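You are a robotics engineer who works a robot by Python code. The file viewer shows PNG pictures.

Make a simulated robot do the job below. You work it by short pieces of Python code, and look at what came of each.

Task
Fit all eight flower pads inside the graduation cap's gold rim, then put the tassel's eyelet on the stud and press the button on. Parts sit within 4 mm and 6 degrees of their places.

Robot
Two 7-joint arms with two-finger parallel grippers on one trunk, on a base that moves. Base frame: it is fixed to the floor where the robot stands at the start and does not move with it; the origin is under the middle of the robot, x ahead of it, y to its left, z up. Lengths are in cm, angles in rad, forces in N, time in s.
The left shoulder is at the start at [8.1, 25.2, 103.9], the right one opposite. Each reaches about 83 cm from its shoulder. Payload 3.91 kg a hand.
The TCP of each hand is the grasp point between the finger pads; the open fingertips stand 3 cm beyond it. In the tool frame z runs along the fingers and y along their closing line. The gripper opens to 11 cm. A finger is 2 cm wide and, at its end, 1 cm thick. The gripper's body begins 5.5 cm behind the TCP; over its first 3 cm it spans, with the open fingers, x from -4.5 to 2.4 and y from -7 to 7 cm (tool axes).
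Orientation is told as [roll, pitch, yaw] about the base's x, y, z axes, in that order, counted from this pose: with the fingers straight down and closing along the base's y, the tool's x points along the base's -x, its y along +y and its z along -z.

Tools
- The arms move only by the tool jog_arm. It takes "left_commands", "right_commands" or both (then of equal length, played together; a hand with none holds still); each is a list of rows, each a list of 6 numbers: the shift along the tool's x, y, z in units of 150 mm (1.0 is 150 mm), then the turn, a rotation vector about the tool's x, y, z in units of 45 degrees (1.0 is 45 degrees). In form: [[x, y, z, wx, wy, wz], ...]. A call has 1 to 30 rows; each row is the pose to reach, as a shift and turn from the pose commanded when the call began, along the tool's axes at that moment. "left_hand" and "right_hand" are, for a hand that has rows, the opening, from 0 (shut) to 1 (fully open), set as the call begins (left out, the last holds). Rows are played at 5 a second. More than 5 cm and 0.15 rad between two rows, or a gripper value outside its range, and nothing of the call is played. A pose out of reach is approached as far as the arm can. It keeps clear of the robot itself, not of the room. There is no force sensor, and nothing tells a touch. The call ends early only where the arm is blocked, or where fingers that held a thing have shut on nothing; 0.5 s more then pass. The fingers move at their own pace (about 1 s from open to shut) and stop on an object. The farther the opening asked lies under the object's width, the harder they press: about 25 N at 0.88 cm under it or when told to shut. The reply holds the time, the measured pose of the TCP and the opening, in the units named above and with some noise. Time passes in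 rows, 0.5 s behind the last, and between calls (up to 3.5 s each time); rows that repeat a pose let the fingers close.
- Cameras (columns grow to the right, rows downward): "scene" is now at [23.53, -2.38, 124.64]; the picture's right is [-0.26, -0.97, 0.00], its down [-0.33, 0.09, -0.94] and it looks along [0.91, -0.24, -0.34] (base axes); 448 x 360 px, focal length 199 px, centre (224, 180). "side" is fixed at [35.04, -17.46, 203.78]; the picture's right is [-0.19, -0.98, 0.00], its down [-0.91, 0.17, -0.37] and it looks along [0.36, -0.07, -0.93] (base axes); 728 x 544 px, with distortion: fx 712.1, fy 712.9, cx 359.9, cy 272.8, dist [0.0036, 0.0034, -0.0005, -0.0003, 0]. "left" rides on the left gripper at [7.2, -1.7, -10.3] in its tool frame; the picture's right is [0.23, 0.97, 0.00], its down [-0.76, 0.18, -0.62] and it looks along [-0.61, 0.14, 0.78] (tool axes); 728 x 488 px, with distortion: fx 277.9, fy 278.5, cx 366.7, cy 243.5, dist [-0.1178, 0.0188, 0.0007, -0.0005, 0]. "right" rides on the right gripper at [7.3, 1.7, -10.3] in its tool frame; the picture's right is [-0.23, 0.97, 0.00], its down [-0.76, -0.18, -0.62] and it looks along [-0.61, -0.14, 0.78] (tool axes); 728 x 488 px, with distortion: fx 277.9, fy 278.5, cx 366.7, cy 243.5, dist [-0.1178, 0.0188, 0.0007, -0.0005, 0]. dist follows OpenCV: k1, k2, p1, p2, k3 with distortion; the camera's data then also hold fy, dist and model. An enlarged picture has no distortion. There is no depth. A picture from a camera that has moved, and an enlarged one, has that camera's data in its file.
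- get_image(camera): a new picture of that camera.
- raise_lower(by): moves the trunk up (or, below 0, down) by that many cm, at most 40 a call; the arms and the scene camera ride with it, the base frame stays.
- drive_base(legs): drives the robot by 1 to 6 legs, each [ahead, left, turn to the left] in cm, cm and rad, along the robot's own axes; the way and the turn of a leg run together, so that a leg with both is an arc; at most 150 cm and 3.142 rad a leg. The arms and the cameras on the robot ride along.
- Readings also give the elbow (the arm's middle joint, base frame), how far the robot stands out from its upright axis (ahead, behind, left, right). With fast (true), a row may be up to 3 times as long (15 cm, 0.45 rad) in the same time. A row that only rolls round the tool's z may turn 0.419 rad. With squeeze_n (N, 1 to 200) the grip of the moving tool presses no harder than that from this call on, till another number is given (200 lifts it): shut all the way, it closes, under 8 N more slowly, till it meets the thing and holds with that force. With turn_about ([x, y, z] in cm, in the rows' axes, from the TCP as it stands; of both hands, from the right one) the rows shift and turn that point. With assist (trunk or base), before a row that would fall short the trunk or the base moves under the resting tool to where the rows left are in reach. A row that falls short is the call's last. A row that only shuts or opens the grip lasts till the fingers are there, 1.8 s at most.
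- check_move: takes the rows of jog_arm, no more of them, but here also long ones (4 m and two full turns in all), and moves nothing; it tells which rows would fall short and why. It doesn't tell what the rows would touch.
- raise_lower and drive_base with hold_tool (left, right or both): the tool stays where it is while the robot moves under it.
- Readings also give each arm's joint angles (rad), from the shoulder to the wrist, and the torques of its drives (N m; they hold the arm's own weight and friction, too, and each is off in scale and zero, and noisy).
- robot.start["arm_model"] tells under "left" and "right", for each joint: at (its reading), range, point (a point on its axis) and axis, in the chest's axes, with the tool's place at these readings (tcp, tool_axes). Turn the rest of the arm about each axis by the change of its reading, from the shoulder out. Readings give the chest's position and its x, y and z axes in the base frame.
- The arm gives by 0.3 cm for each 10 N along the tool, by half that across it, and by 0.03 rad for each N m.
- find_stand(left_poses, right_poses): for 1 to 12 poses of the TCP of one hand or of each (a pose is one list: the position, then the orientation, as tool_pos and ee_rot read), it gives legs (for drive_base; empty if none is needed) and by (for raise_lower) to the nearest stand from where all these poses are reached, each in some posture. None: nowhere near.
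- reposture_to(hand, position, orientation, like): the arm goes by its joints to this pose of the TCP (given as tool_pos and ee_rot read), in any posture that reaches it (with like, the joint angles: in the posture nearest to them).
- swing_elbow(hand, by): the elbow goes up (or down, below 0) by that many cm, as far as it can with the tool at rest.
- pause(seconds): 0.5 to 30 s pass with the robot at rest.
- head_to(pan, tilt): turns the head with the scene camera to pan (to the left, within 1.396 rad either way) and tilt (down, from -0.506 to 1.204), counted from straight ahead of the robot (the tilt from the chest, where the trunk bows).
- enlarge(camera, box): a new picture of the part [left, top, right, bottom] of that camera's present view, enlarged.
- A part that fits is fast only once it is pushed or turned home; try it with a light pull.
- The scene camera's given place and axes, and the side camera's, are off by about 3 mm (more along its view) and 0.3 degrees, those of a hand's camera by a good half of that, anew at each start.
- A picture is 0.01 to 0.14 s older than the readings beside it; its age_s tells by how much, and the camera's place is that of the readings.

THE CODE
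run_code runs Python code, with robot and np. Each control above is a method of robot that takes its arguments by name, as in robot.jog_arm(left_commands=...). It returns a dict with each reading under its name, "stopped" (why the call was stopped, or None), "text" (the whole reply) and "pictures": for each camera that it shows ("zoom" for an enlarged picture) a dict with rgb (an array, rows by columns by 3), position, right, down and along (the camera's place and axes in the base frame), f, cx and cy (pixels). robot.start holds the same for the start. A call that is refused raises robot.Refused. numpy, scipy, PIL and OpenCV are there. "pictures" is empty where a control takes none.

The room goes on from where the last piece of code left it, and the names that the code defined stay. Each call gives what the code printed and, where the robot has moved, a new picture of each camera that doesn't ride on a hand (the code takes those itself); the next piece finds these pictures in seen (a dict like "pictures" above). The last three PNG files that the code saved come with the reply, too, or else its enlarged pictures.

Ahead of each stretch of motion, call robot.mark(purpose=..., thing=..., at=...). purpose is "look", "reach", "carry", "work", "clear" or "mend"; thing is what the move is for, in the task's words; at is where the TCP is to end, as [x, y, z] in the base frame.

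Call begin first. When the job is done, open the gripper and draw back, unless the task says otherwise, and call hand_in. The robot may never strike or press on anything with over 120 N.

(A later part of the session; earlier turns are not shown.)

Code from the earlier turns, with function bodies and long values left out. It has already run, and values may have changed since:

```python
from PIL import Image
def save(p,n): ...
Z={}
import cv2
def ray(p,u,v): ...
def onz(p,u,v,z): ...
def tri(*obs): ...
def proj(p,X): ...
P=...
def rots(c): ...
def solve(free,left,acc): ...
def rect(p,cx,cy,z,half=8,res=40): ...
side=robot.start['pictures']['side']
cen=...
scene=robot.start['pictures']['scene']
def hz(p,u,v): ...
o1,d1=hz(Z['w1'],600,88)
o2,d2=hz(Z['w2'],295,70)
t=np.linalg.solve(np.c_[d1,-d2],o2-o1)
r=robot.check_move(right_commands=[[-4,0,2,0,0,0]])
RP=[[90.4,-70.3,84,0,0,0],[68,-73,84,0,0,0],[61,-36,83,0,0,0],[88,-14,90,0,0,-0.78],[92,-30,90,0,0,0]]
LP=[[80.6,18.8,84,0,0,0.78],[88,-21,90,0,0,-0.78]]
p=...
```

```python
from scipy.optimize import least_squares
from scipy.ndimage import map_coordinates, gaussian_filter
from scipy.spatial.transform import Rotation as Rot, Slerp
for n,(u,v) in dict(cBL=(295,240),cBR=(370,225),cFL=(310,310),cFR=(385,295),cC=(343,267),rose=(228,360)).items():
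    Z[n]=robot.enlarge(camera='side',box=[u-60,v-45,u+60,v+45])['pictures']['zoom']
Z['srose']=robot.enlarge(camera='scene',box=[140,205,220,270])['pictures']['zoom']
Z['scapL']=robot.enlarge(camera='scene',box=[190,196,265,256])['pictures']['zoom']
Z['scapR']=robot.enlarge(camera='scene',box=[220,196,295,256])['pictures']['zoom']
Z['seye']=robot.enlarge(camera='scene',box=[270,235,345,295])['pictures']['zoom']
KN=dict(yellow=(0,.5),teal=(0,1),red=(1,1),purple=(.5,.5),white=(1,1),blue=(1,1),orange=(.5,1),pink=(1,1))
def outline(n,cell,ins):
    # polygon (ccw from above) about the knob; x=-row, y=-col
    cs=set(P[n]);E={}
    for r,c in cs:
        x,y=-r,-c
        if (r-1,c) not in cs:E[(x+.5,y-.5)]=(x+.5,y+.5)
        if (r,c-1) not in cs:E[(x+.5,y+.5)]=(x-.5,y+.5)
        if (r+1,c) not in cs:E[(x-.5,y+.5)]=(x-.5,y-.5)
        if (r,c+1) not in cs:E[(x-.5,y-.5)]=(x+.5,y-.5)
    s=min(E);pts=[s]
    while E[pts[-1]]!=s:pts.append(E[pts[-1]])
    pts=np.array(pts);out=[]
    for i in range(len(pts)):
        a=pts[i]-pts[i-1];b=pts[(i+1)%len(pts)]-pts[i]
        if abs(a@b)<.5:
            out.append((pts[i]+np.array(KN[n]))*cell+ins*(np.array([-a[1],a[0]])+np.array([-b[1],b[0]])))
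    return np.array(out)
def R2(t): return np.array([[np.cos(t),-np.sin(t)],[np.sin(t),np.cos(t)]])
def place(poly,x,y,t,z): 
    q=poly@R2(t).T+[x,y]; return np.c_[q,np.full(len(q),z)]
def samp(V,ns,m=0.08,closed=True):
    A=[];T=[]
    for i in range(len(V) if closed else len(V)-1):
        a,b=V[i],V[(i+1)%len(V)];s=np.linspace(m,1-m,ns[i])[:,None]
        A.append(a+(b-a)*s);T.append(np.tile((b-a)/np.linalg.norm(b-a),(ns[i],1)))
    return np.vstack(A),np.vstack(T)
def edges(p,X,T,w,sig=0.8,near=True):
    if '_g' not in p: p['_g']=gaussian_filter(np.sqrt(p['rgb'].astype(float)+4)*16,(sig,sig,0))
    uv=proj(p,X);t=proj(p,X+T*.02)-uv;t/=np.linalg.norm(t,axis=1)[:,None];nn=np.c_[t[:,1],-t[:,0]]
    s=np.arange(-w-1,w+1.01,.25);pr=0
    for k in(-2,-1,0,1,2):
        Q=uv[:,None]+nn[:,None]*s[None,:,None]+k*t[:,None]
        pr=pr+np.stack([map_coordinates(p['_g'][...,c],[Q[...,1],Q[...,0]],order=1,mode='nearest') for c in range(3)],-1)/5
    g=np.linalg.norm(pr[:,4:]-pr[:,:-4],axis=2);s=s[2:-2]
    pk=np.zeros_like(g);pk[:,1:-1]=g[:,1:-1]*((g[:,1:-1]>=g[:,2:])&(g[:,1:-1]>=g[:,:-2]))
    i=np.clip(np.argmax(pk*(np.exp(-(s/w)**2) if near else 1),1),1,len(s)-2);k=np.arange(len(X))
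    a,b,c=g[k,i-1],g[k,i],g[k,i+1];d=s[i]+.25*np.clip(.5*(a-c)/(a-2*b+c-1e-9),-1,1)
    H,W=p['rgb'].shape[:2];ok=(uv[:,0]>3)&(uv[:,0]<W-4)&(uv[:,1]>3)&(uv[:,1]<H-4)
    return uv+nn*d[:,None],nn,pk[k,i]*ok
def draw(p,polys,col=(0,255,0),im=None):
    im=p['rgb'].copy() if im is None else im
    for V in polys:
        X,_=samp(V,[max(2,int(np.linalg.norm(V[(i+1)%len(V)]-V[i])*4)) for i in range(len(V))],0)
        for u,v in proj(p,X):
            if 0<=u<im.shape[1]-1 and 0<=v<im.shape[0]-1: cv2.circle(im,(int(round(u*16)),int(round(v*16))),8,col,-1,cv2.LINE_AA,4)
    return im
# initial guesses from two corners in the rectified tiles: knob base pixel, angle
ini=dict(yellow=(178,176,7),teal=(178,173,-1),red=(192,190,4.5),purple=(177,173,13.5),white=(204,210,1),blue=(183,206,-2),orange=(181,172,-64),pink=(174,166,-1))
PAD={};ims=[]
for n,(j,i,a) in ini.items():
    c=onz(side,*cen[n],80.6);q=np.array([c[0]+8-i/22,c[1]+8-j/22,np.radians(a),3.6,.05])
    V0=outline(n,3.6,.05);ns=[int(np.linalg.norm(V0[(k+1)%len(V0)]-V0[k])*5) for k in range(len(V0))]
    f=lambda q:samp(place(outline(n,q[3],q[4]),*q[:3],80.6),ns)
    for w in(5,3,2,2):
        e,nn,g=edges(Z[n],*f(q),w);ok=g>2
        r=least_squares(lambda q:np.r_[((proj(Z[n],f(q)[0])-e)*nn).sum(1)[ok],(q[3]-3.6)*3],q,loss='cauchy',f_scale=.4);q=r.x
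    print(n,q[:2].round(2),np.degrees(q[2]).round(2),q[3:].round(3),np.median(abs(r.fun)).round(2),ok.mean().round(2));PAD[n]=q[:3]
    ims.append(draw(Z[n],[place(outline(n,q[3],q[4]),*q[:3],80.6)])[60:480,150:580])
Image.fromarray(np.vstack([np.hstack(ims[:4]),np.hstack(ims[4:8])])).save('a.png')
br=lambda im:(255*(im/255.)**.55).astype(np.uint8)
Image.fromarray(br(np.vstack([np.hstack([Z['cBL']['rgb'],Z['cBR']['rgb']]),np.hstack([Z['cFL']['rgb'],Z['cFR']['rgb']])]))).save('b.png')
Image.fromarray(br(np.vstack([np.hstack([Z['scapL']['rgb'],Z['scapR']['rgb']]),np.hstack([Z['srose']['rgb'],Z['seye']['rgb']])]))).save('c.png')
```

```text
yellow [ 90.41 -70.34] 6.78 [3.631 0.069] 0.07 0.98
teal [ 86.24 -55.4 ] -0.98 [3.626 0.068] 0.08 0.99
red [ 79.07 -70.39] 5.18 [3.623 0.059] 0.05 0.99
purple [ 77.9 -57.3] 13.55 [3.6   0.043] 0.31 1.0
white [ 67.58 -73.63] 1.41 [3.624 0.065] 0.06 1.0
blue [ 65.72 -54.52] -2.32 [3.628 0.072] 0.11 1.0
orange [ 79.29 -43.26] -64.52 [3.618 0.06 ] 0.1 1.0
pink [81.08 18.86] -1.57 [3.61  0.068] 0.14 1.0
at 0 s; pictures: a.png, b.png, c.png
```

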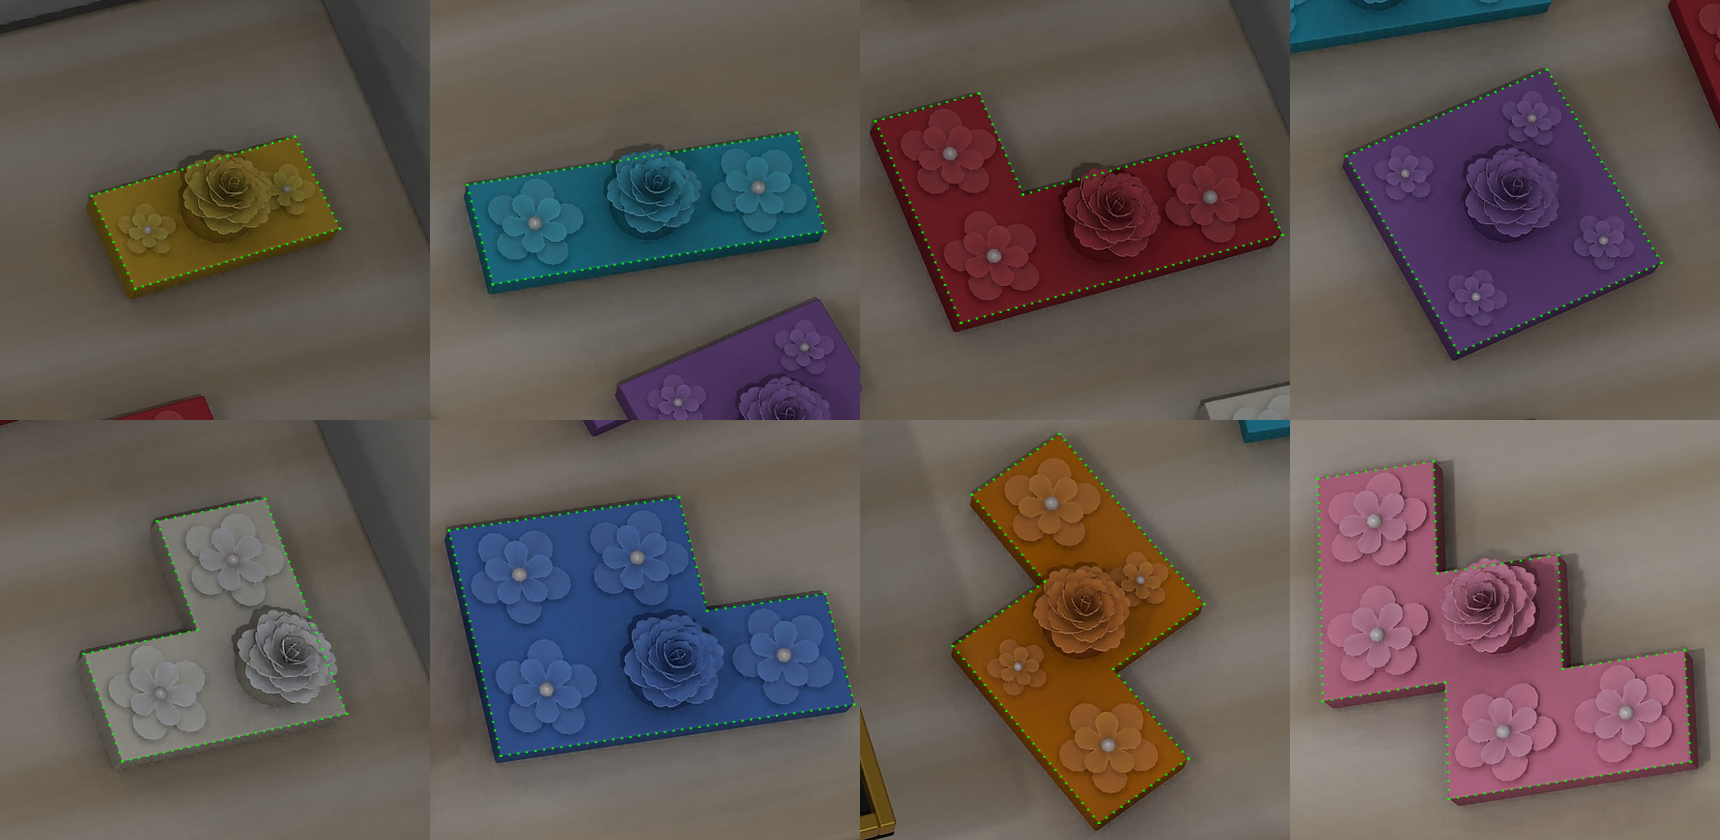

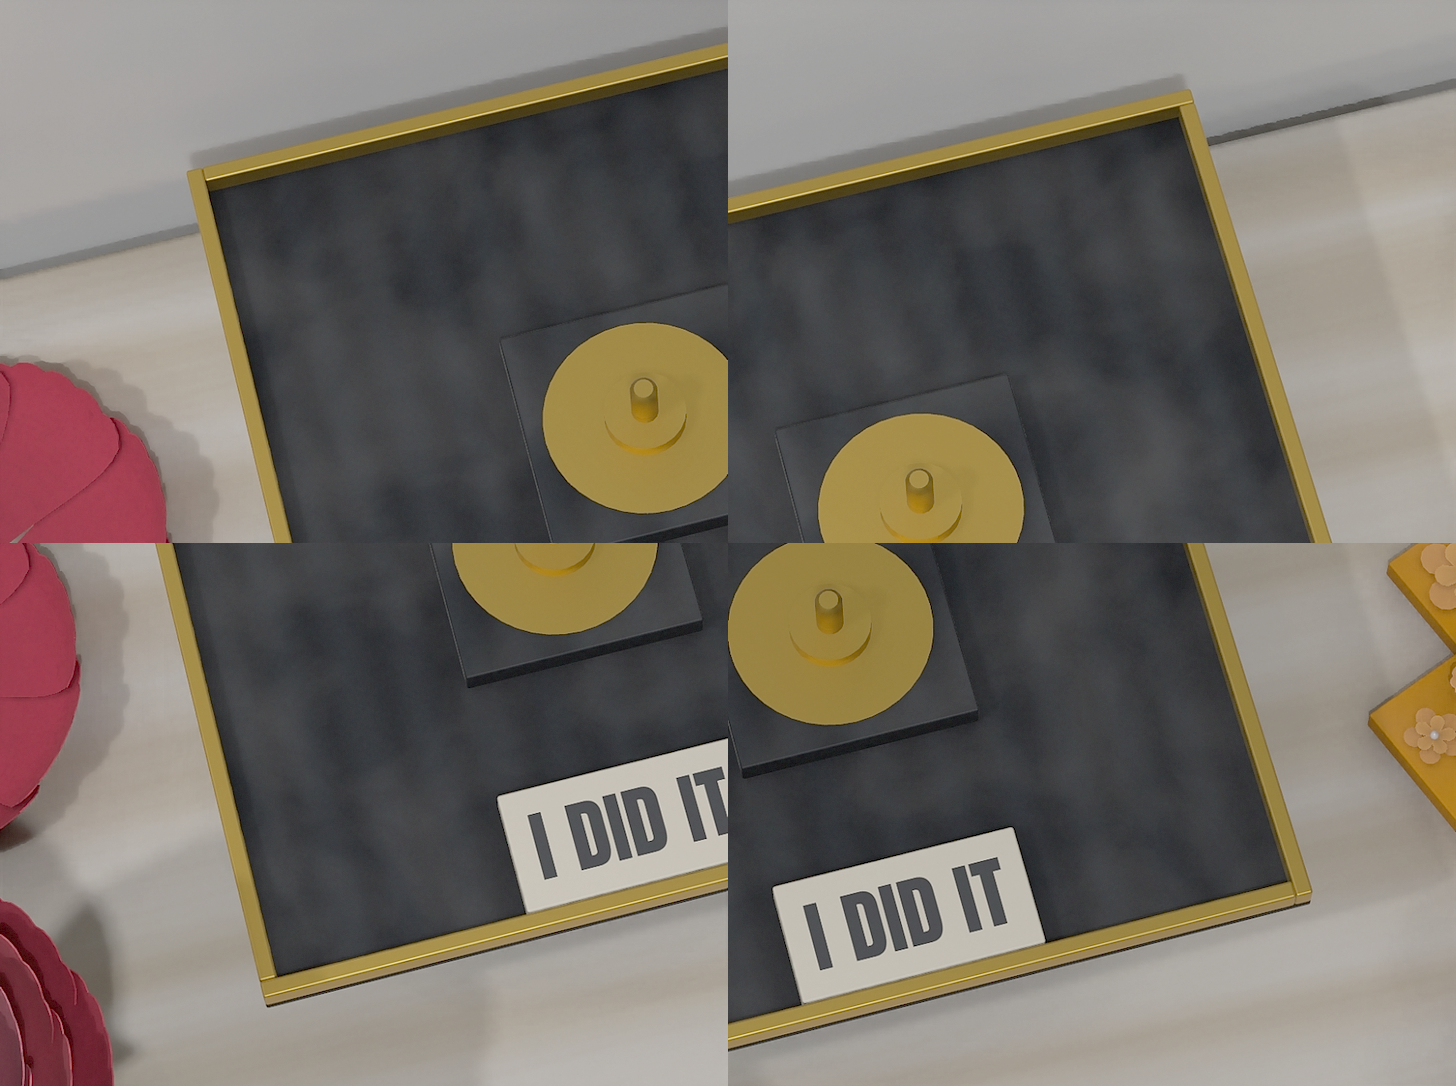

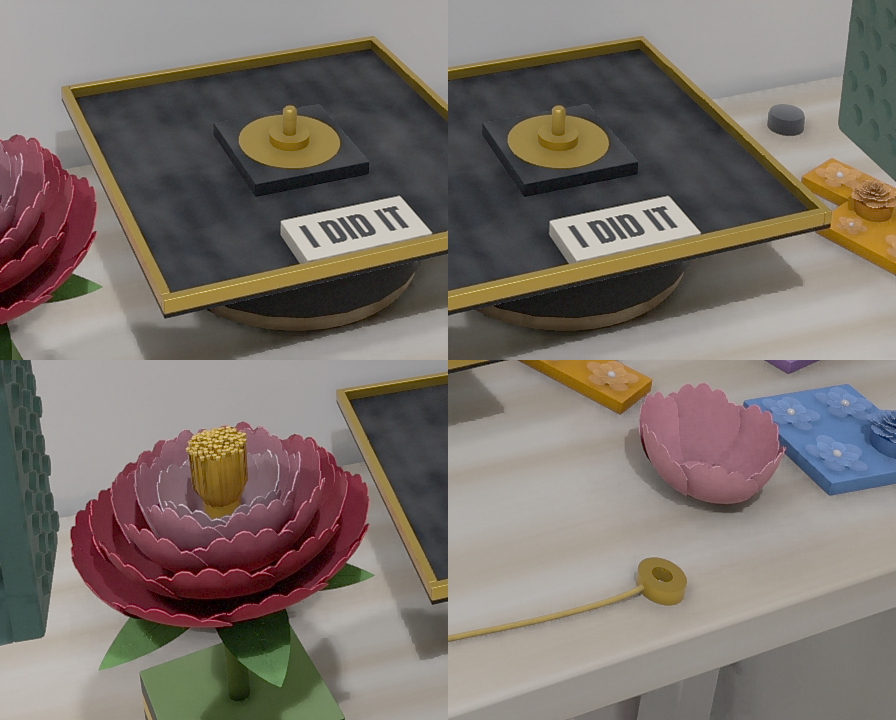

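```python
def sq(h): return np.array([[h,-h],[h,h],[-h,h],[-h,-h]],float)
def circ(r,n=48): a=np.arange(n)*2*np.pi/n; return np.c_[r*np.cos(a),r*np.sin(a)]
def csamp(x,y,z,r,n=60,a0=0,a1=2*np.pi):
    a=np.linspace(a0,a1,n,endpoint=False); return np.c_[x+r*np.cos(a),y+r*np.sin(a),np.full(n,z)],np.c_[-np.sin(a),np.cos(a),0*a]
zc=86.65
for n,pts in dict(cBL=[(187,171),(206,180),(500,338)],cBR=[(1190-728,89),(1178-728,104),(1008-728,375)],cFL=[(263,996-543),(276,977-543),(497,797-543),(467,679-543),(701,620-543)],cFR=[(1312-728,893-543),(1291-728,881-543),(1014-728,827-543)]).items():
    for uv in pts:
        X=onz(Z[n],*uv,zc);print(n,X.round(2),(R2(-np.radians(3.8))@(X[:2]-[82.6,-23.3])).round(2))
for n in ['cC','scapL']:
    q=np.array([82.6,-23.3,3.1])
    for w in(6,3,2):
        e,nn,g=edges(Z[n],*csamp(q[0],q[1],zc,q[2]),w)
        q=least_squares(lambda q:((proj(Z[n],csamp(q[0],q[1],zc,q[2])[0])-e)*nn).sum(1),q,loss='cauchy',f_scale=.4).x
    print(n,q)
# big rose rings
ims=[]
for n in['rose','srose']:
    ims.append(cv2.resize(br(draw(Z[n],[place(circ(7.0),66.9,-2.7,0,95.3),place(circ(4.6),66.9,-2.7,0,97.2)])),(728,560)))
Image.fromarray(np.hstack(ims)).save('a.png')
def onx(p,u,v,x):
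    o,d=ray(p,u,v); return o+d*(x-o[0])/d[0]
T=np.array(robot.start['left_tool_pos'])
for uv in [(115,70),(119,119),(332,115),(336,78),(104,5),(343,22),(92,96),(339,101),(140,255),(300,228)]: print(uv,(onx(scene,*uv,T[0]-2.0)-T).round(1))
```

```text
cBL [ 93.24 -11.1   86.65] [11.43 11.47]
cBL [ 92.84 -11.62  86.65] [10.99 10.97]
cBL [ 86.07 -19.46  86.65] [3.72 3.6 ]
cBR [ 94.85 -33.81  86.65] [ 11.53 -11.3 ]
cBR [ 94.42 -33.35  86.65] [ 11.13 -10.81]
cBR [ 86.48 -26.56  86.65] [ 3.66 -3.51]
cFL [ 70.56 -12.67  86.65] [-11.31  11.41]
cFL [ 71.04 -13.11  86.65] [-10.86  10.93]
cFL [ 75.17 -20.19  86.65] [-7.21  3.6 ]
cFL [ 78.9  -19.96  86.65] [-3.47  3.58]
cFL [ 79.43 -26.99  86.65] [-3.41 -3.47]
cFR [ 72.1  -35.39  86.65] [-11.28 -11.37]
cFR [ 72.57 -34.88  86.65] [-10.78 -10.89]
cFR [ 75.67 -27.37  86.65] [-7.18 -3.6 ]
cC [ 82.64450637 -23.34251043   3.17450967]
scapL [ 82.81831229 -23.46082923   3.05484497]
(115, 70) [-2.   5.3  7.4]
(119, 119) [-2.   5.5  5.4]
(332, 115) [-2.  -6.1  5.5]
(336, 78) [-2.  -6.   7.5]
(104, 5) [-2.   5.3  9.6]
(343, 22) [-2.  -5.8 10. ]
(92, 96) [-2.   6.4  6.4]
(339, 101) [-2.  -6.4  6.3]
(140, 255) [-2.   5.6 -2.2]
(300, 228) [-2.  -5.1 -2.2]
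at 0 s; pictures: a.png
```

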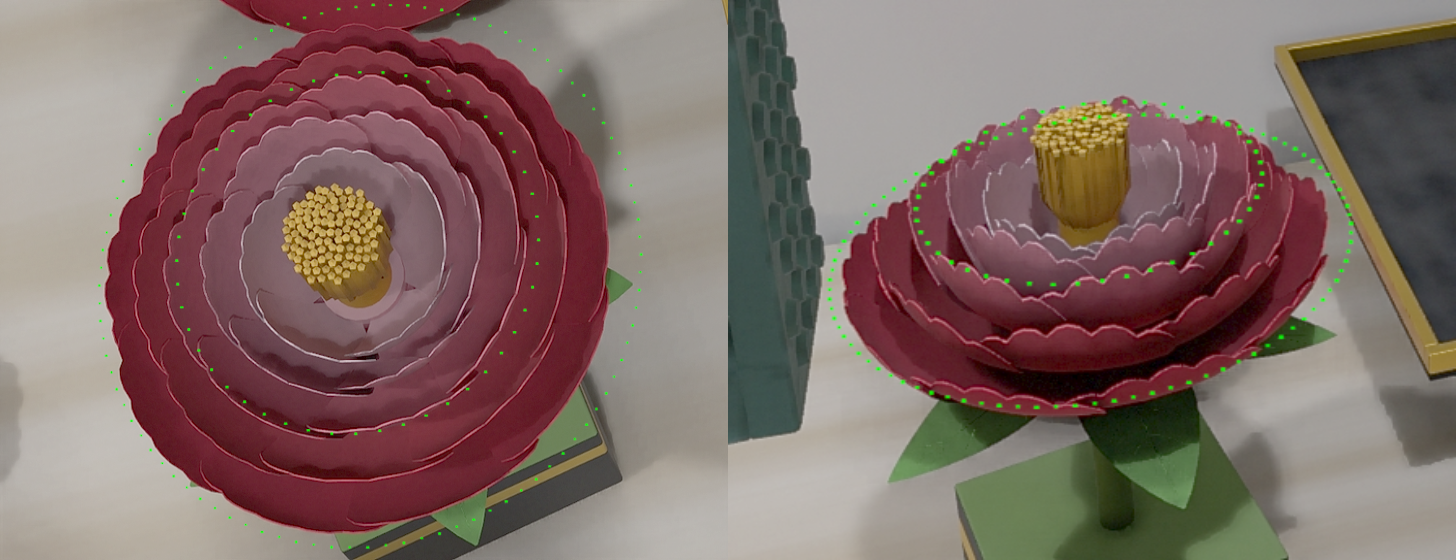

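```python
robot.mark(purpose='look',thing='graduation cap',at=list(robot.start['right_tool_pos']))
S=robot.head_to(pan=-0.26,tilt=1.15);print(S['text'])
p=S['pictures']['scene'];print({k:v for k,v in p.items() if k!='rgb'})
Image.fromarray(cv2.resize(br(p['rgb']),None,fx=2,fy=2,interpolation=cv2.INTER_CUBIC)).save('a.png')
```

```text
time_s: 1.1
left_tool_pos: [35.94, -5.67, 118.73]
left_ee_rot: [-0.001, 0.0, 0.002]
left_finger_gap: 11.01
left_joint angles: [2.744, -0.024, -1.169, 1.354, 2.121, -2.011, 1.627]
left_joint torques: [14.39, 5.83, 10.84, -3.09, -0.04, -0.14, -0.02]
left_elbow: [35.07, 21.55, 122.94]
right_tool_pos: [27.59, -41.72, 118.13]
right_ee_rot: [0.002, -0.003, -0.003]
right_finger_gap: 10.99
right_joint angles: [1.061, 2.232, 0.19, 1.915, 2.438, -1.939, 0.415]
right_joint torques: [2.79, 9.9, 5.16, -5.03, 0.07, -0.01, 0.07]
right_elbow: [1.0, -51.13, 123.82]
trunk travel left (down, up): [-30.0, 21.4]
robot x, y, heading: [0.28, 0.04, -0.002]
stands out: [43.3, 31.6, 31.4, 59.0]
chest position: [6.36, -0.09, 104.99]
chest axes: [[0.8327, 0.0, -0.5537], [0.0, 1.0, 0.0], [0.5537, 0.0, 0.8327]]
head pan, tilt: [-0.26, 0.468]
cut short: leg 1
Traceback (most recent call last):
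  File "code10", line 3, in <module>
    p=S['pictures']['scene'];print({k:v for k,v in p.items() if k!='rgb'})
      ~~~~~~~~~~~~~^^^^^^^^^
KeyError: 'scene'
at 1 s; pictures: scene, side
```

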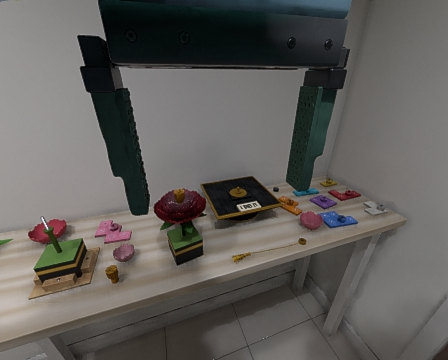

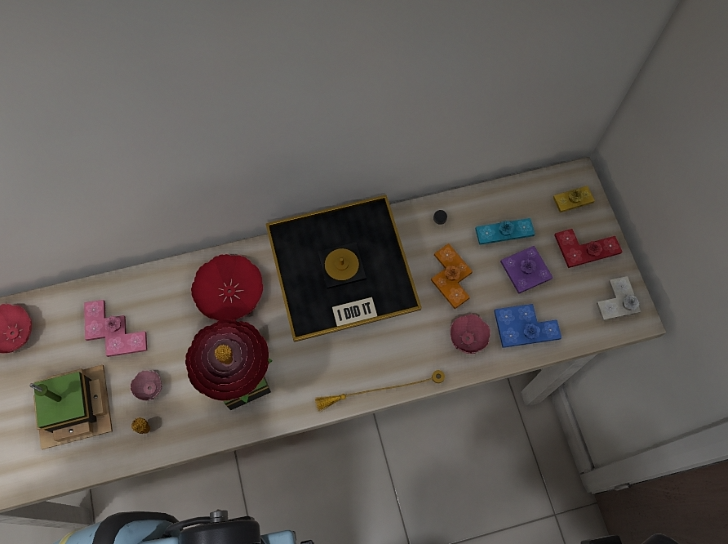

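```python
print(S['stopped'],{k:v for k,v in seen['scene'].items() if k!='rgb'})
AM=robot.start['arm_model']
def fk(h,q):
    m=AM[h];R=np.eye(3);t=np.zeros(3);pts=[];ax=[]
    for i in range(7):
        p=R@np.array(m['point'][i])+t;a=R@np.array(m['axis'][i]);a/=np.linalg.norm(a);pts.append(p);ax.append(a)
        th=q[i]-m['at'][i];K=np.array([[0,-a[2],a[1]],[a[2],0,-a[0]],[-a[1],a[0],0]]);Q=np.eye(3)+np.sin(th)*K+(1-np.cos(th))*K@K
        R=Q@R;t=Q@(t-p)+p
    return R@np.array(m['tcp'])+t,R@np.array(m['tool_axes']).T,np.array(pts),np.array(ax)
def chest(S): return np.array(S['chest position']),np.array(S['chest axes']).T
def fkb(h,q,C):
    p,R,pts,ax=fk(h,q);return C[1]@p+C[0],C[1]@R,pts@C[1].T+C[0],ax@C[1].T
R0=np.diag([-1.,1,-1])
def rpy2R(r): return Rot.from_euler('xyz',r).as_matrix()@R0
def R2rpy(R): return Rot.from_matrix(R@R0).as_euler('xyz')
def ori(yaw,lean=0): # degrees; lean>0: the wrist leans away from the hand camera's side
    return rpy2R([0,np.radians(lean),np.radians(yaw)])
for h in AM:
    p,R,pts,ax=fkb(h,S[h+'_joint angles'],chest(S));print(p.round(2),R2rpy(R).round(3),pts[[1,3,5]].round(1),ax[5].round(2))
def ik(h,q,C,p,R,it=30,el=None):
    q=np.array(q,float);lo,hi=np.array(AM[h]['range']).T
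    for _ in range(it):
        p1,R1,pts,ax=fkb(h,q,C)
        e=np.r_[(p-p1)/30,Rot.from_matrix(R@R1.T).as_rotvec()]
        J=np.vstack([np.cross(ax,p1-pts).T/30,ax.T])
        if np.abs(e).max()<1e-4 and el is None:break
        fr=np.ones(7)
        for k in range(3):
            Jf=J*fr;d=Jf.T@np.linalg.solve(Jf@Jf.T+1e-4*np.eye(6),e)
            b=((q<=lo)&(d<0))|((q>=hi)&(d>0))
            if not b.any():break
            fr[b]=0
        q=np.clip(q+d*min(1,.3/(np.abs(d).max()+1e-9)),lo,hi)
    return q,np.abs(e).max()
rng=np.random.default_rng(0)
def allik(h,C,p,R,n=60):
    lo,hi=np.array(AM[h]['range']).T;out=[]
    for _ in range(n):
        q0=rng.uniform(lo,hi);q0[5]=-1.4
        q,e=ik(h,q0,C,np.array(p),R,40)
        if e<1e-3 and q[5]<0:out.append((fkb(h,q,C)[2][3],q))
    return sorted(out,key=lambda a:a[0][2])
C0=chest(S)
for dz in(0,15):
    C=(C0[0]+[37,-14,dz],C0[1]);print('dz',dz)
    for h,p,y,l in [('left',(81,18.9,84),60,0),('left',(88,-21,90),-26,0),('right',(90.4,-70.3,84),7,0),('right',(67.6,-73.6,84),60,15),('right',(65.7,-54.5,84),-90,0),('right',(73,-15,90),-26,15),('right',(87.5,-14,90),-60,0),('right',(78,-29,94),90,0),('right',(61,-36.4,83),0,0)]:
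        o=allik(h,C,p,ori(y,l),40)
        print(h,p,len(o),*( [f'{o[i][0].round(0)} {o[i][1].round(1)}' for i in(0,-1)] if o else []))
```

```text
None {'position': array([ 23.38,  -2.35, 123.54]), 'right': array([-0.2564, -0.9666,  0.    ]), 'down': array([-0.4364,  0.1158, -0.8923]), 'along': array([ 0.8624, -0.2288, -0.4515]), 'f': 199.2, 'cx': 224.0, 'cy': 180.0, 'age_s': 0.068}
[ 36.07  -5.67 118.71] [0.001 0.    0.   ] [[  8.   25.1 103.9]
 [ 35.   21.6 123.2]
 [ 36.1  -5.7 137.7]] [-1.    0.06  0.  ]
[ 27.38 -41.75 118.08] [ 0.001 -0.002 -0.   ] [[  8.  -25.3 103.9]
 [  1.1 -51.2 123.8]
 [ 27.3 -41.8 137.1]] [ 0.4  -0.92 -0.  ]
dz 0
left (81, 18.9, 84) 14 [60. 38. 91.] [ 1.3  1.  -0.6  2.1  1.3 -2.   1.9] [ 69.  -0. 124.] [ 2.9 -0.4  2.6  2.1 -2.1 -0.8 -0.1]
left (88, -21, 90) 18 [77.  5. 97.] [ 1.9 -0.1 -1.1  1.3  1.2 -2.   0.8] [ 77.   8. 111.] [ 2.4 -0.  -1.7  1.3  1.8 -1.5  0.9]
right (90.4, -70.3, 84) 23 [ 76. -46.  92.] [ 1.7  0.1  1.   1.3 -0.9 -2.  -1.2] [ 67. -59. 120.] [-0.3  2.5 -0.2  1.3  2.8 -0.9 -0.5]
right (67.6, -73.6, 84) 20 [ 72. -44.  84.] [ 1.5  0.1  1.1  2.  -1.1 -2.  -2.8] [ 42. -71. 114.] [ 1.1  2.  -0.9  2.   1.6 -1.3 -0.8]
right (65.7, -54.5, 84) 17 [ 42. -70.  91.] [ 0.2  1.1  0.6  2.5  1.4 -2.   2.2] [ 52. -59. 130.] [ 0.4  2.6 -0.5  2.5  2.  -0.4  2.1]
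right (73, -15, 90) 2 [ 77. -48. 103.] [ 2.1  0.3 -1.4  2.   1.8 -1.6  2.1] [ 77. -48. 107.] [ 2.3  0.4 -1.5  2.   1.9 -1.5  2.1]
right (87.5, -14, 90) 9 [ 78. -41.  97.] [ 1.9  0.1 -1.1  1.6  1.3 -2.   2.4] [ 77. -43. 114.] [ 2.5  0.2 -1.8  1.6  1.9 -1.4  2.4]
right (78, -29, 94) 17 [ 73. -56. 100.] [ 2.   0.6 -1.   2.2  1.7 -2.  -0.1] [ 66. -55. 124.] [-0.2  2.6  0.9  2.2  2.1 -1.2 -0.3]
right (61, -36.4, 83) 0
dz 15
left (81, 18.9, 84) 22 [54. 29. 92.] [ 0.8  0.6 -0.2  2.   0.7 -2.   1.5] [ 71.  29. 130.] [-0.5  2.6  0.2  2.   1.7 -0.5  2. ]
left (88, -21, 90) 23 [70.  2. 99.] [ 1.4 -0.2 -0.8  1.3  0.5 -2.   0.5] [ 78.   7. 117.] [ 2.1 -0.  -1.8  1.3  1.6 -1.3  0.9]
right (90.4, -70.3, 84) 29 [ 65. -54.  97.] [ 1.2  0.4  0.4  1.1  0.1 -1.9 -0.7] [ 67. -64. 123.] [-0.7  2.3  0.3  1.1  2.4 -0.8 -0.3]
right (67.6, -73.6, 84) 22 [ 56. -46.  88.] [ 0.9  0.1  1.   1.9 -0.5 -2.  -2.2] [ 68. -60. 132.] [-0.4  2.5 -0.6  1.9  2.4 -0.1 -1.1]
right (65.7, -54.5, 84) 23 [ 37. -58.  92.] [ 0.2  0.5  0.4  2.4  0.7 -2.   1.7] [ 68. -58. 134.] [-0.3  2.6 -0.4  2.4  0.2 -0.2 -2.4]
right (73, -15, 90) 10 [ 69. -44.  96.] [ 1.3  0.2 -1.   2.   1.1 -2.   1.9] [ 76. -48. 111.] [ 1.9  0.4 -1.6  2.   1.5 -1.4  2.1]
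right (87.5, -14, 90) 9 [ 73. -40. 101.] [ 1.6  0.1 -1.1  1.5  0.9 -1.9  2.2] [ 78. -41. 120.] [ 2.2  0.1 -2.   1.5  1.7 -1.2  2.4]
right (78, -29, 94) 12 [ 68. -56. 101.] [ 1.4  0.6 -1.   2.2  1.2 -2.  -0.3] [ 73. -55. 129.] [ 2.6  0.6 -2.2  2.2  1.6 -1.  -0.1]
right (61, -36.4, 83) 0
at 1 s; pictures: none, as the robot has not moved
```

```python
robot.mark(purpose='reach',thing='pink flower pad',at=[35.9,-5.7,133.7])
S=robot.raise_lower(by=15);print(S['text'])
```

```text
time_s: 3.5
left_tool_pos: [36.16, -5.66, 133.6]
left_ee_rot: [0.003, 0.003, 0.0]
left_finger_gap: 11.01
left_joint angles: [2.512, -0.031, -1.223, 1.258, 2.079, -2.012, 1.511]
left_joint torques: [15.23, 5.42, 11.19, -3.1, -0.03, -0.15, 0.11]
left_elbow: [32.2, 21.29, 138.13]
right_tool_pos: [27.6, -41.73, 132.94]
right_ee_rot: [0.003, 0.0, -0.001]
right_finger_gap: 10.99
right_joint angles: [0.684, 2.206, 0.286, 1.857, 2.393, -1.916, 0.428]
right_joint torques: [4.27, 11.33, 5.93, -4.87, 0.13, -0.03, 0.0]
right_elbow: [0.71, -51.62, 139.46]
trunk travel left (down, up): [-45.0, 6.4]
robot x, y, heading: [0.29, 0.04, -0.002]
stands out: [41.6, 28.0, 31.2, 59.4]
chest position: [2.92, 0.08, 119.95]
chest axes: [[0.9355, 0.0001, -0.3534], [-0.0001, 1.0, 0.0002], [0.3534, -0.0002, 0.9355]]
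head pan, tilt: [-0.26, 0.469]
at 4 s; pictures: scene, side
```

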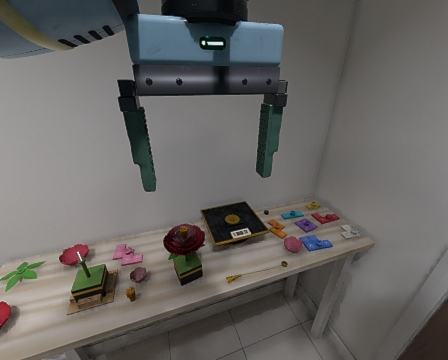

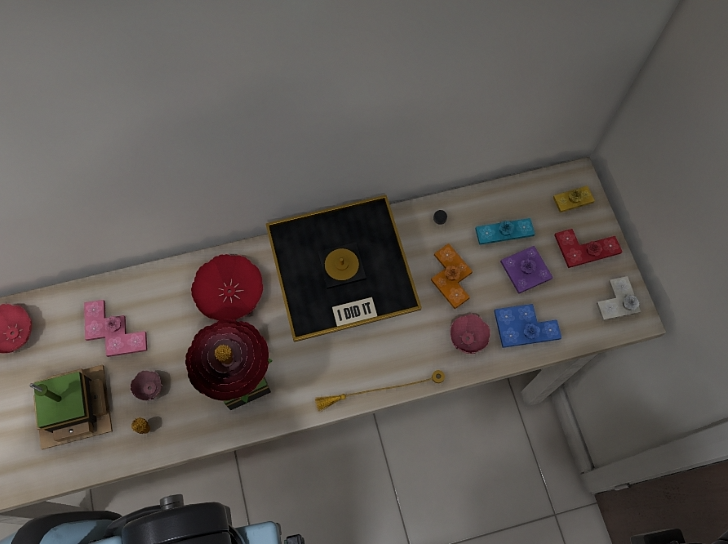

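```python
C1=chest(S);Z['scene1']=seen['scene'];print({k:v for k,v in seen['scene'].items() if k!='rgb'})
CAP=np.array([82.68,-23.28,np.radians(3.85)])
TG=dict(red=((1,0),-90),pink=((1,2),-90),yellow=((0,4.5),0),teal=((1,4),0),purple=((2.5,4.5),0),orange=((3.5,1),0),white=((5,0),-90),blue=((4,4),180))
def target(n,cap=None):
    cap=CAP if cap is None else cap
    (r,c),a=TG[n];return np.r_[cap[:2]+R2(cap[2])@np.array([2.5-r,2.5-c])*3.6,cap[2]+np.radians(a)]
im=draw(Z['cap'],[place(outline(n,3.6,.15),*target(n),86.65) for n in TG]);Image.fromarray(im).save('a.png')
def sim(h,q,C,way,vb=True):
    p0,y0,l0=way[0][1:];q,e=ik(h,q,C,np.array(p0),ori(y0,l0),60);qs=[q]
    for nm,p,y,l in way:
        em=0;zmin=999;ymin=999
        for s in np.linspace(0,1,12):
            q,e=ik(h,q,C,np.array(p0)*(1-s)+s*np.array(p),ori(y0+(y-y0)*s,l0+(l-l0)*s));em=max(em,e)
            pts,ax=fkb(h,q,C)[2:];zmin=min(zmin,pts[3][2]);ymin=min(ymin,pts[3][1])
        if vb and nm:print(f'{nm:10s}',q.round(2),'el',pts[3].round(0),'wr',pts[5].round(0),'j6ax',ax[5].round(1),round(zmin),round(ymin),'FAIL' if em>2e-3 else '')
        p0,y0,l0=p,y,l
    return qs[0]
C=(C1[0]+[42,-10,0],C1[1])
G=dict(purple=(14,0),teal=(-1,0),yellow=(7,0),red=(40,0),orange=(-30,0),white=(70,12),blue=(-90,0))
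way=[('ready',(76,-57,104),14,0)]
for n,(y,l) in G.items():
    t=target(n);dy=np.degrees(t[2]-PAD[n][2])
    way+=[('',(*PAD[n][:2],96),y,l),(n,(*PAD[n][:2],84),y,l),('',(*PAD[n][:2],95),y,l),(' hover',(*t[:2],95),y+dy,l),(' put',(*t[:2],90),y+dy,l)]
way+=[('eye',(61,-36.4,83),90,0),('stud',(82.7,-23.3,93),90,0),('btn',(91.3,-43.8,83),4,0)]
qR=sim('right',[1.0,.9,-.8,1.8,1.4,-1.6,.5],C,way)
t=target('pink')
qL=sim('left',[1.3,.9,-1,1.8,1.5,-1.5,.5],C,[('ready',(80,19,104),30,0),('pink',(81,18.9,84),30,0),('up',(81,18.9,96),30,0),('put',(*t[:2],90),-55,0)])
```

```text
{'position': array([ 17.37,  -2.38, 140.01]), 'right': array([-2.563e-01, -9.666e-01, -1.000e-04]), 'down': array([-0.4371,  0.116 , -0.8919]), 'along': array([ 0.8621, -0.2286, -0.4522]), 'f': 199.2, 'cx': 224.0, 'cy': 180.0, 'age_s': 0.087}
ready      [ 0.97  1.7  -0.56  2.12  1.69 -1.56  0.23] el [ 47. -68. 123.] wr [ 76. -57. 123.] j6ax [ 0.5 -0.9 -0. ] 123 -68 
purple     [ 0.73  1.44 -0.79  1.93  1.3  -1.23  0.23] el [ 51. -68. 114.] wr [ 78. -57. 103.] j6ax [ 0.5 -0.9 -0. ] 114 -68 
 hover     [ 1.2   0.7  -0.85  2.1   1.17 -1.98  1.04] el [ 68. -55. 103.] wr [ 83. -30. 114.] j6ax [ 0.9 -0.4 -0. ] 103 -68 
 put       [ 1.12  0.72 -0.91  2.06  1.07 -1.88  0.99] el [ 66. -55. 101.] wr [ 83. -30. 109.] j6ax [ 0.9 -0.5  0. ] 101 -55 
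teal       [ 0.91  1.14 -0.74  1.68  1.19 -1.48  0.41] el [ 57. -64. 107.] wr [ 86. -55. 103.] j6ax [ 0.4 -0.9 -0. ] 107 -66 
 hover     [ 1.29  0.59 -0.89  1.89  1.12 -1.97  0.96] el [ 71. -52. 103.] wr [ 88. -28. 114.] j6ax [ 0.9 -0.5 -0. ] 103 -66 
 put       [ 1.21  0.59 -0.94  1.85  1.04 -1.86  0.92] el [ 70. -52. 102.] wr [ 88. -28. 109.] j6ax [ 0.8 -0.6  0. ] 102 -52 
yellow     [ 1.12  1.06 -0.75  1.05  1.22 -1.45 -0.27] el [ 61. -63. 108.] wr [ 90. -70. 103.] j6ax [-0.1 -1.  -0. ] 108 -65 
 hover     [ 1.34  0.57 -0.9   1.74  1.11 -1.93  0.84] el [ 72. -51. 104.] wr [ 92. -30. 114.] j6ax [ 0.8 -0.6 -0. ] 104 -65 
 put       [ 1.26  0.58 -0.94  1.7   1.04 -1.83  0.8 ] el [ 71. -51. 103.] wr [ 92. -30. 109.] j6ax [ 0.8 -0.6  0. ] 103 -51 
red        [ 0.82  1.48 -0.86  1.52  1.5  -1.16 -0.67] el [ 51. -68. 115.] wr [ 79. -70. 103.] j6ax [ 0. -1. -0.] 115 -68 
 hover     [ 1.35  0.22 -1.01  1.73  1.02 -2.01  2.12] el [ 75. -40. 102.] wr [ 87. -14. 114.] j6ax [ 0.9 -0.3 -0. ] 102 -68 
 put       [ 1.28  0.24 -1.07  1.69  0.95 -1.91  2.08] el [ 74. -40. 101.] wr [ 87. -14. 109.] j6ax [ 0.9 -0.4  0. ] 101 -40 
orange     [ 0.88  1.12 -0.86  2.1   1.09 -1.52  1.35] el [ 57. -64. 106.] wr [ 79. -43. 103.] j6ax [ 0.7 -0.7 -0. ] 106 -65 
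 hover     [ 1.35  0.43 -1.13  2.12  1.19 -1.97  0.82] el [ 74. -47. 103.] wr [ 79. -18. 114.] j6ax [ 1.  -0.1 -0. ] 103 -65 
 put       [ 1.28  0.46 -1.2   2.08  1.07 -1.87  0.77] el [ 72. -47. 101.] wr [ 79. -18. 109.] j6ax [ 1.  -0.1  0. ] 101 -47 
white      [ 1.    1.76 -1.34  1.8   1.34 -0.97 -1.02] el [ 45. -68. 122.] wr [ 69. -70. 103.] j6ax [ 0.2 -1.   0.2] 122 -68 
 hover     [ 1.29  0.35 -1.11  2.14  1.35 -1.96  1.94] el [ 73. -44. 101.] wr [ 77. -16. 114.] j6ax [ 1.   0.1 -0.2] 101 -68 
 put       [ 1.22  0.39 -1.19  2.1   1.23 -1.88  1.86] el [ 72. -45.  99.] wr [ 77. -16. 109.] j6ax [ 1.  -0.  -0.2] 99 -45 
blue       [-0.42  0.96  0.47  2.3   0.99 -1.57  1.94] el [ 36. -63. 105.] wr [ 66. -55. 103.] j6ax [ 0.4 -0.9 -0. ] 105 -65 
 hover     [-0.65  2.5   0.74  2.29  1.62 -0.94 -0.23] el [ 72. -53. 132.] wr [ 78. -29. 114.] j6ax [ 1.  -0.1 -0. ] 106 -68 
 put       [-0.78  2.55  0.69  2.25  1.47 -0.87 -0.14] el [ 74. -52. 129.] wr [ 78. -29. 109.] j6ax [ 1. -0. -0.] 129 -53 
eye        [-1.15  2.18  0.53  2.51  0.74 -1.01  0.2 ] el [ 67. -61. 118.] wr [ 64. -37. 100.] j6ax [ 1.   0.2 -0. ] 118 -61 FAIL
stud       [-1.01  2.57  1.1   2.05  1.56 -1.18 -0.14] el [ 76. -51. 124.] wr [ 83. -23. 112.] j6ax [ 1.  -0.1 -0. ] 118 -61 FAIL
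btn        [-1.15  2.28  0.95  1.62  1.58 -0.99  0.67] el [ 70. -59. 119.] wr [ 91. -44. 102.] j6ax [ 0.7 -0.7 -0. ] 119 -59 
ready      [ 1.5   1.08 -0.93  2.23  1.56 -1.89  1.61] el [ 64.  43. 113.] wr [ 80.  19. 123.] j6ax [-0.9 -0.5  0. ] 113 43 
pink       [ 1.15  1.03 -1.16  2.06  1.11 -1.5   1.49] el [ 61.  42. 106.] wr [ 81.  19. 103.] j6ax [-0.8 -0.6  0. ] 106 42 
up         [ 1.35  1.08 -1.03  2.19  1.36 -1.74  1.55] el [ 63.  43. 111.] wr [ 81.  19. 115.] j6ax [-0.9 -0.5  0. ] 106 42 
put        [ 1.58 -0.13 -1.42  1.22  1.18 -1.63  0.36] el [ 78.   8. 108.] wr [ 88. -21. 109.] j6ax [-1.  -0.3  0. ] 106 8
at 4 s; pictures: a.png
```

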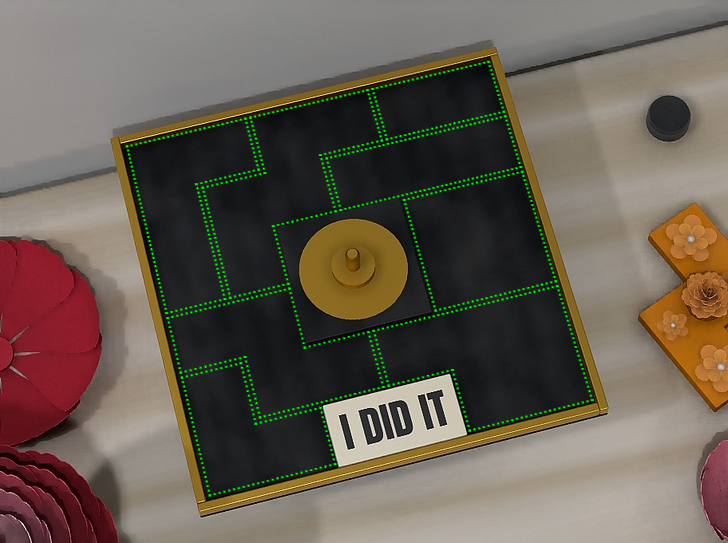

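```python
robot.mark(purpose='reach',thing='pink flower pad',at=[42,31,106])
q,e=ik('left',[1.7,1.0,-1.1,2.2,1.6,-1.7,1.6],C1,np.array([42,31,106.]),ori(30),60);print(q.round(2),fkb('left',q,C1)[2][3])
S=robot.reposture_to(hand='left',position=[42,31,106],orientation=[0,0,np.radians(30)],like=list(q));print(S['stopped'],S['left_tool_pos'],S['left_elbow'])
robot.mark(purpose='reach',thing='purple flower pad',at=[38,-45,103])
q,e=ik('right',[1.1,1.2,-.6,2.1,1.5,-1.8,.3],C1,np.array([38,-45,103.]),ori(14),60);print(q.round(2),fkb('right',q,C1)[2][3])
S=robot.reposture_to(hand='right',position=[38,-45,103],orientation=[0,0,np.radians(14)],like=list(q));print(S['stopped'])
S=robot.head_to(pan=-0.4,tilt=1.15);print(S['text'])
p=robot.get_image(camera='scene')['pictures']['scene'];print({k:v for k,v in p.items() if k!='rgb'});Z['scene2']=p
Image.fromarray(cv2.resize(br(p['rgb']),None,fx=2,fy=2,interpolation=cv2.INTER_CUBIC)).save('a.png')
```

```text
[ 1.72  1.09 -1.13  2.06  1.6  -1.84  1.48] [ 22.51891795  53.49234611 116.77685394]
None [41.93, 31.01, 105.94] [22.33, 53.55, 116.81]
[ 1.04  1.44 -0.52  2.04  1.55 -1.76  0.29] [ 10.56127722 -57.89746913 116.22898681]
None
time_s: 10.5
left_tool_pos: [41.93, 31.01, 105.93]
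left_ee_rot: [-0.005, -0.002, 0.525]
left_finger_gap: 11.01
left_joint angles: [1.728, 1.094, -1.145, 2.061, 1.606, -1.826, 1.477]
left_joint torques: [13.78, 2.91, 12.96, -0.9, -0.09, -0.07, 0.0]
left_elbow: [22.06, 53.64, 116.63]
right_tool_pos: [38.05, -45.09, 102.99]
right_ee_rot: [0.005, 0.001, 0.241]
right_finger_gap: 10.99
right_joint angles: [1.019, 1.424, -0.499, 2.028, 1.545, -1.773, 0.295]
right_joint torques: [9.53, 11.2, 8.34, -0.12, 0.04, -0.01, 0.05]
right_elbow: [10.61, -57.94, 115.96]
trunk travel left (down, up): [-45.0, 6.4]
robot x, y, heading: [0.28, 0.04, -0.002]
stands out: [47.1, 28.0, 61.0, 65.0]
chest position: [2.86, 0.01, 120.0]
chest axes: [[0.9365, 0.0, -0.3506], [0.0, 1.0, 0.0], [0.3506, 0.0, 0.9365]]
head pan, tilt: [-0.4, 1.15]
{'position': array([ 13.86,  -2.32, 134.78]), 'right': array([-0.3896, -0.921 ,  0.    ]), 'down': array([-0.8406,  0.3556, -0.4087]), 'along': array([ 0.3764, -0.1592, -0.9127]), 'f': 199.2, 'cx': 224.0, 'cy': 180.0, 'age_s': 0.09}
at 10 s; pictures: scene, side, a.png
```

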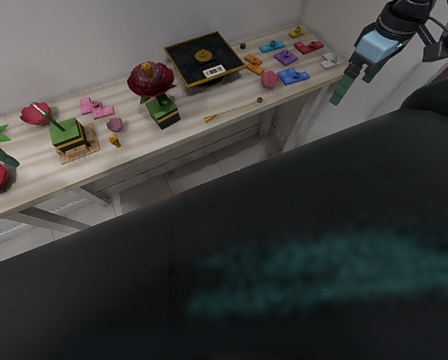

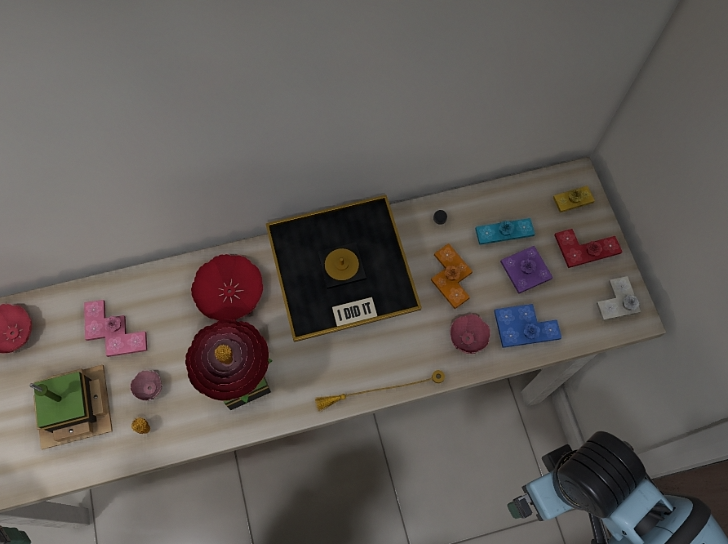

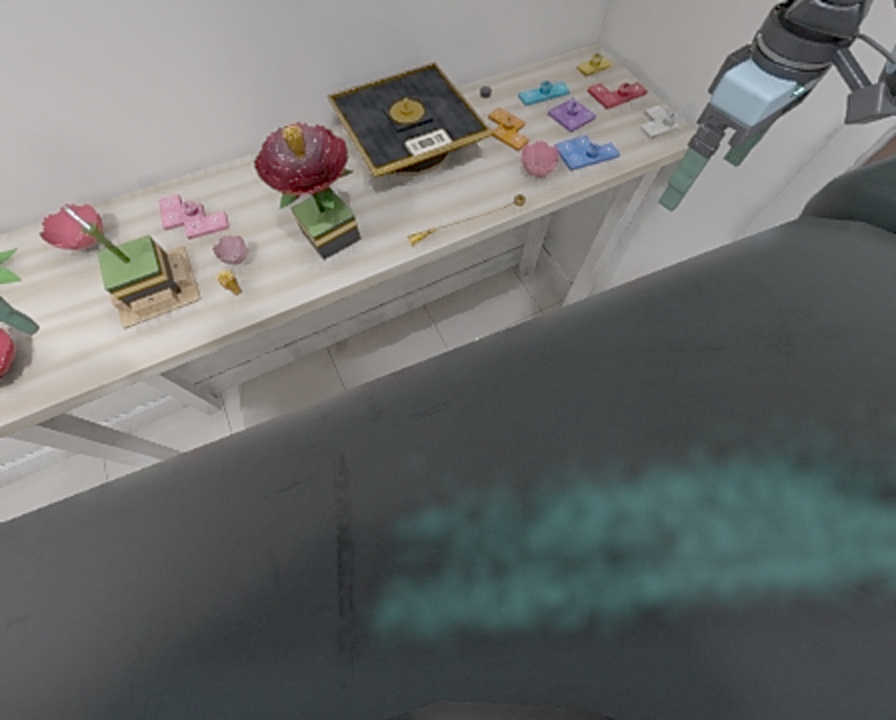

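```python
for c in ['left','right']:
    Z[c+'2']=robot.get_image(camera=c)['pictures'][c]
Image.fromarray(br(np.hstack([Z['left2']['rgb'],Z['right2']['rgb']]))).save('a.png')
for z in(130,125,120,110,100):print(onz(Z['scene2'],180,190,z).round(1))
print(proj(Z['right2'],[[18,0,80],[18,-10,80],[18,0,100],[15,10,35]]))
```

```text
[ 16.  -2. 130.]
[ 18.3  -1.7 125. ]
[ 20.5  -1.3 120. ]
[ 25.   -0.7 110. ]
[ 29.5  -0.  100. ]
[[ 1.25256319e+03 -3.50663424e+02]
 [ 8.83488989e+02 -2.02667224e+02]
 [ 4.18163038e+06 -1.65230870e+06]
 [ 6.06517950e+02 -2.09732816e+01]]
at 10 s; pictures: a.png
```

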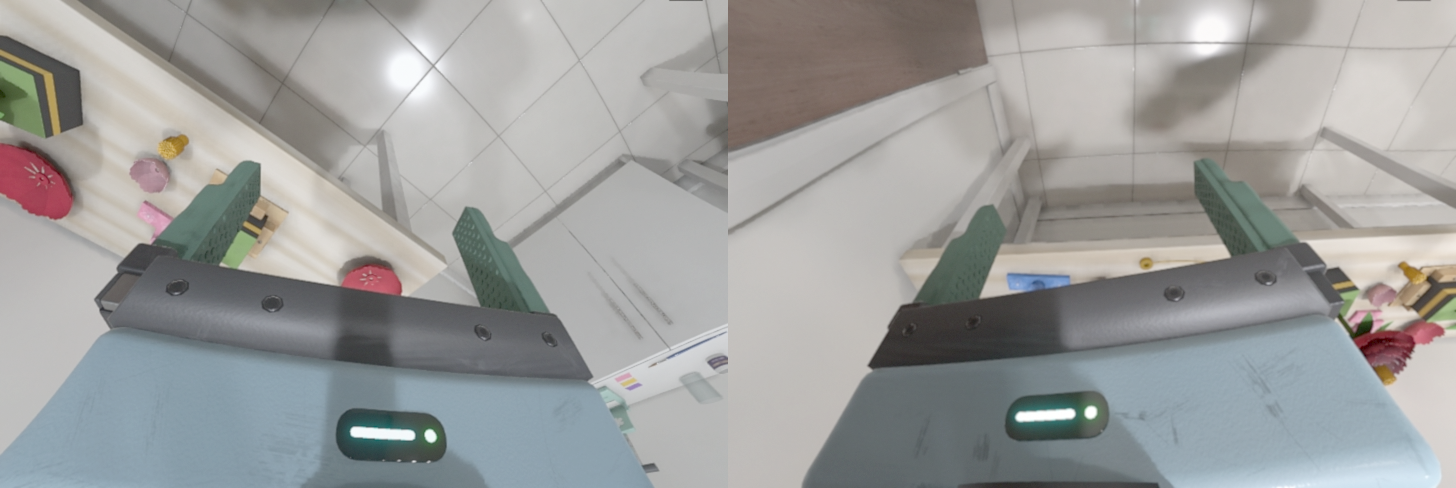

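```python
robot.mark(purpose='reach',thing='pink flower pad',at=[80,19,106])
S=robot.drive_base(legs=[[37.7,-11.7,0]]);print(S['text'],S['stopped'])
for c in ['left','right']:
    Z[c+'3']=robot.get_image(camera=c)['pictures'][c]
Image.fromarray(br(np.hstack([Z['left3']['rgb'],Z['right3']['rgb']]))).save('a.png')
```

```text
time_s: 13.3
left_tool_pos: [79.82, 19.27, 105.99]
left_ee_rot: [0.001, 0.002, 0.523]
left_finger_gap: 11.01
left_joint angles: [1.73, 1.091, -1.147, 2.058, 1.607, -1.833, 1.478]
left_joint torques: [13.96, 2.39, 12.56, -0.81, 0.03, -0.09, 0.05]
left_elbow: [60.29, 41.84, 116.82]
right_tool_pos: [75.91, -56.7, 102.93]
right_ee_rot: [0.001, -0.001, 0.243]
right_finger_gap: 10.99
right_joint angles: [1.019, 1.426, -0.499, 2.033, 1.541, -1.768, 0.297]
right_joint torques: [9.1, 11.51, 8.48, -0.21, 0.08, -0.06, 0.04]
right_elbow: [48.48, -69.51, 116.17]
trunk travel left (down, up): [-45.1, 6.4]
robot x, y, heading: [37.45, -11.69, 0.003]
stands out: [47.3, 28.0, 60.9, 65.0]
chest position: [40.73, -11.67, 119.93]
chest axes: [[0.9363, 0.0001, -0.3512], [0.0, 1.0, 0.0002], [0.3512, -0.0002, 0.9363]]
head pan, tilt: [-0.4, 1.15] None
at 13 s; pictures: scene, side, a.png
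```

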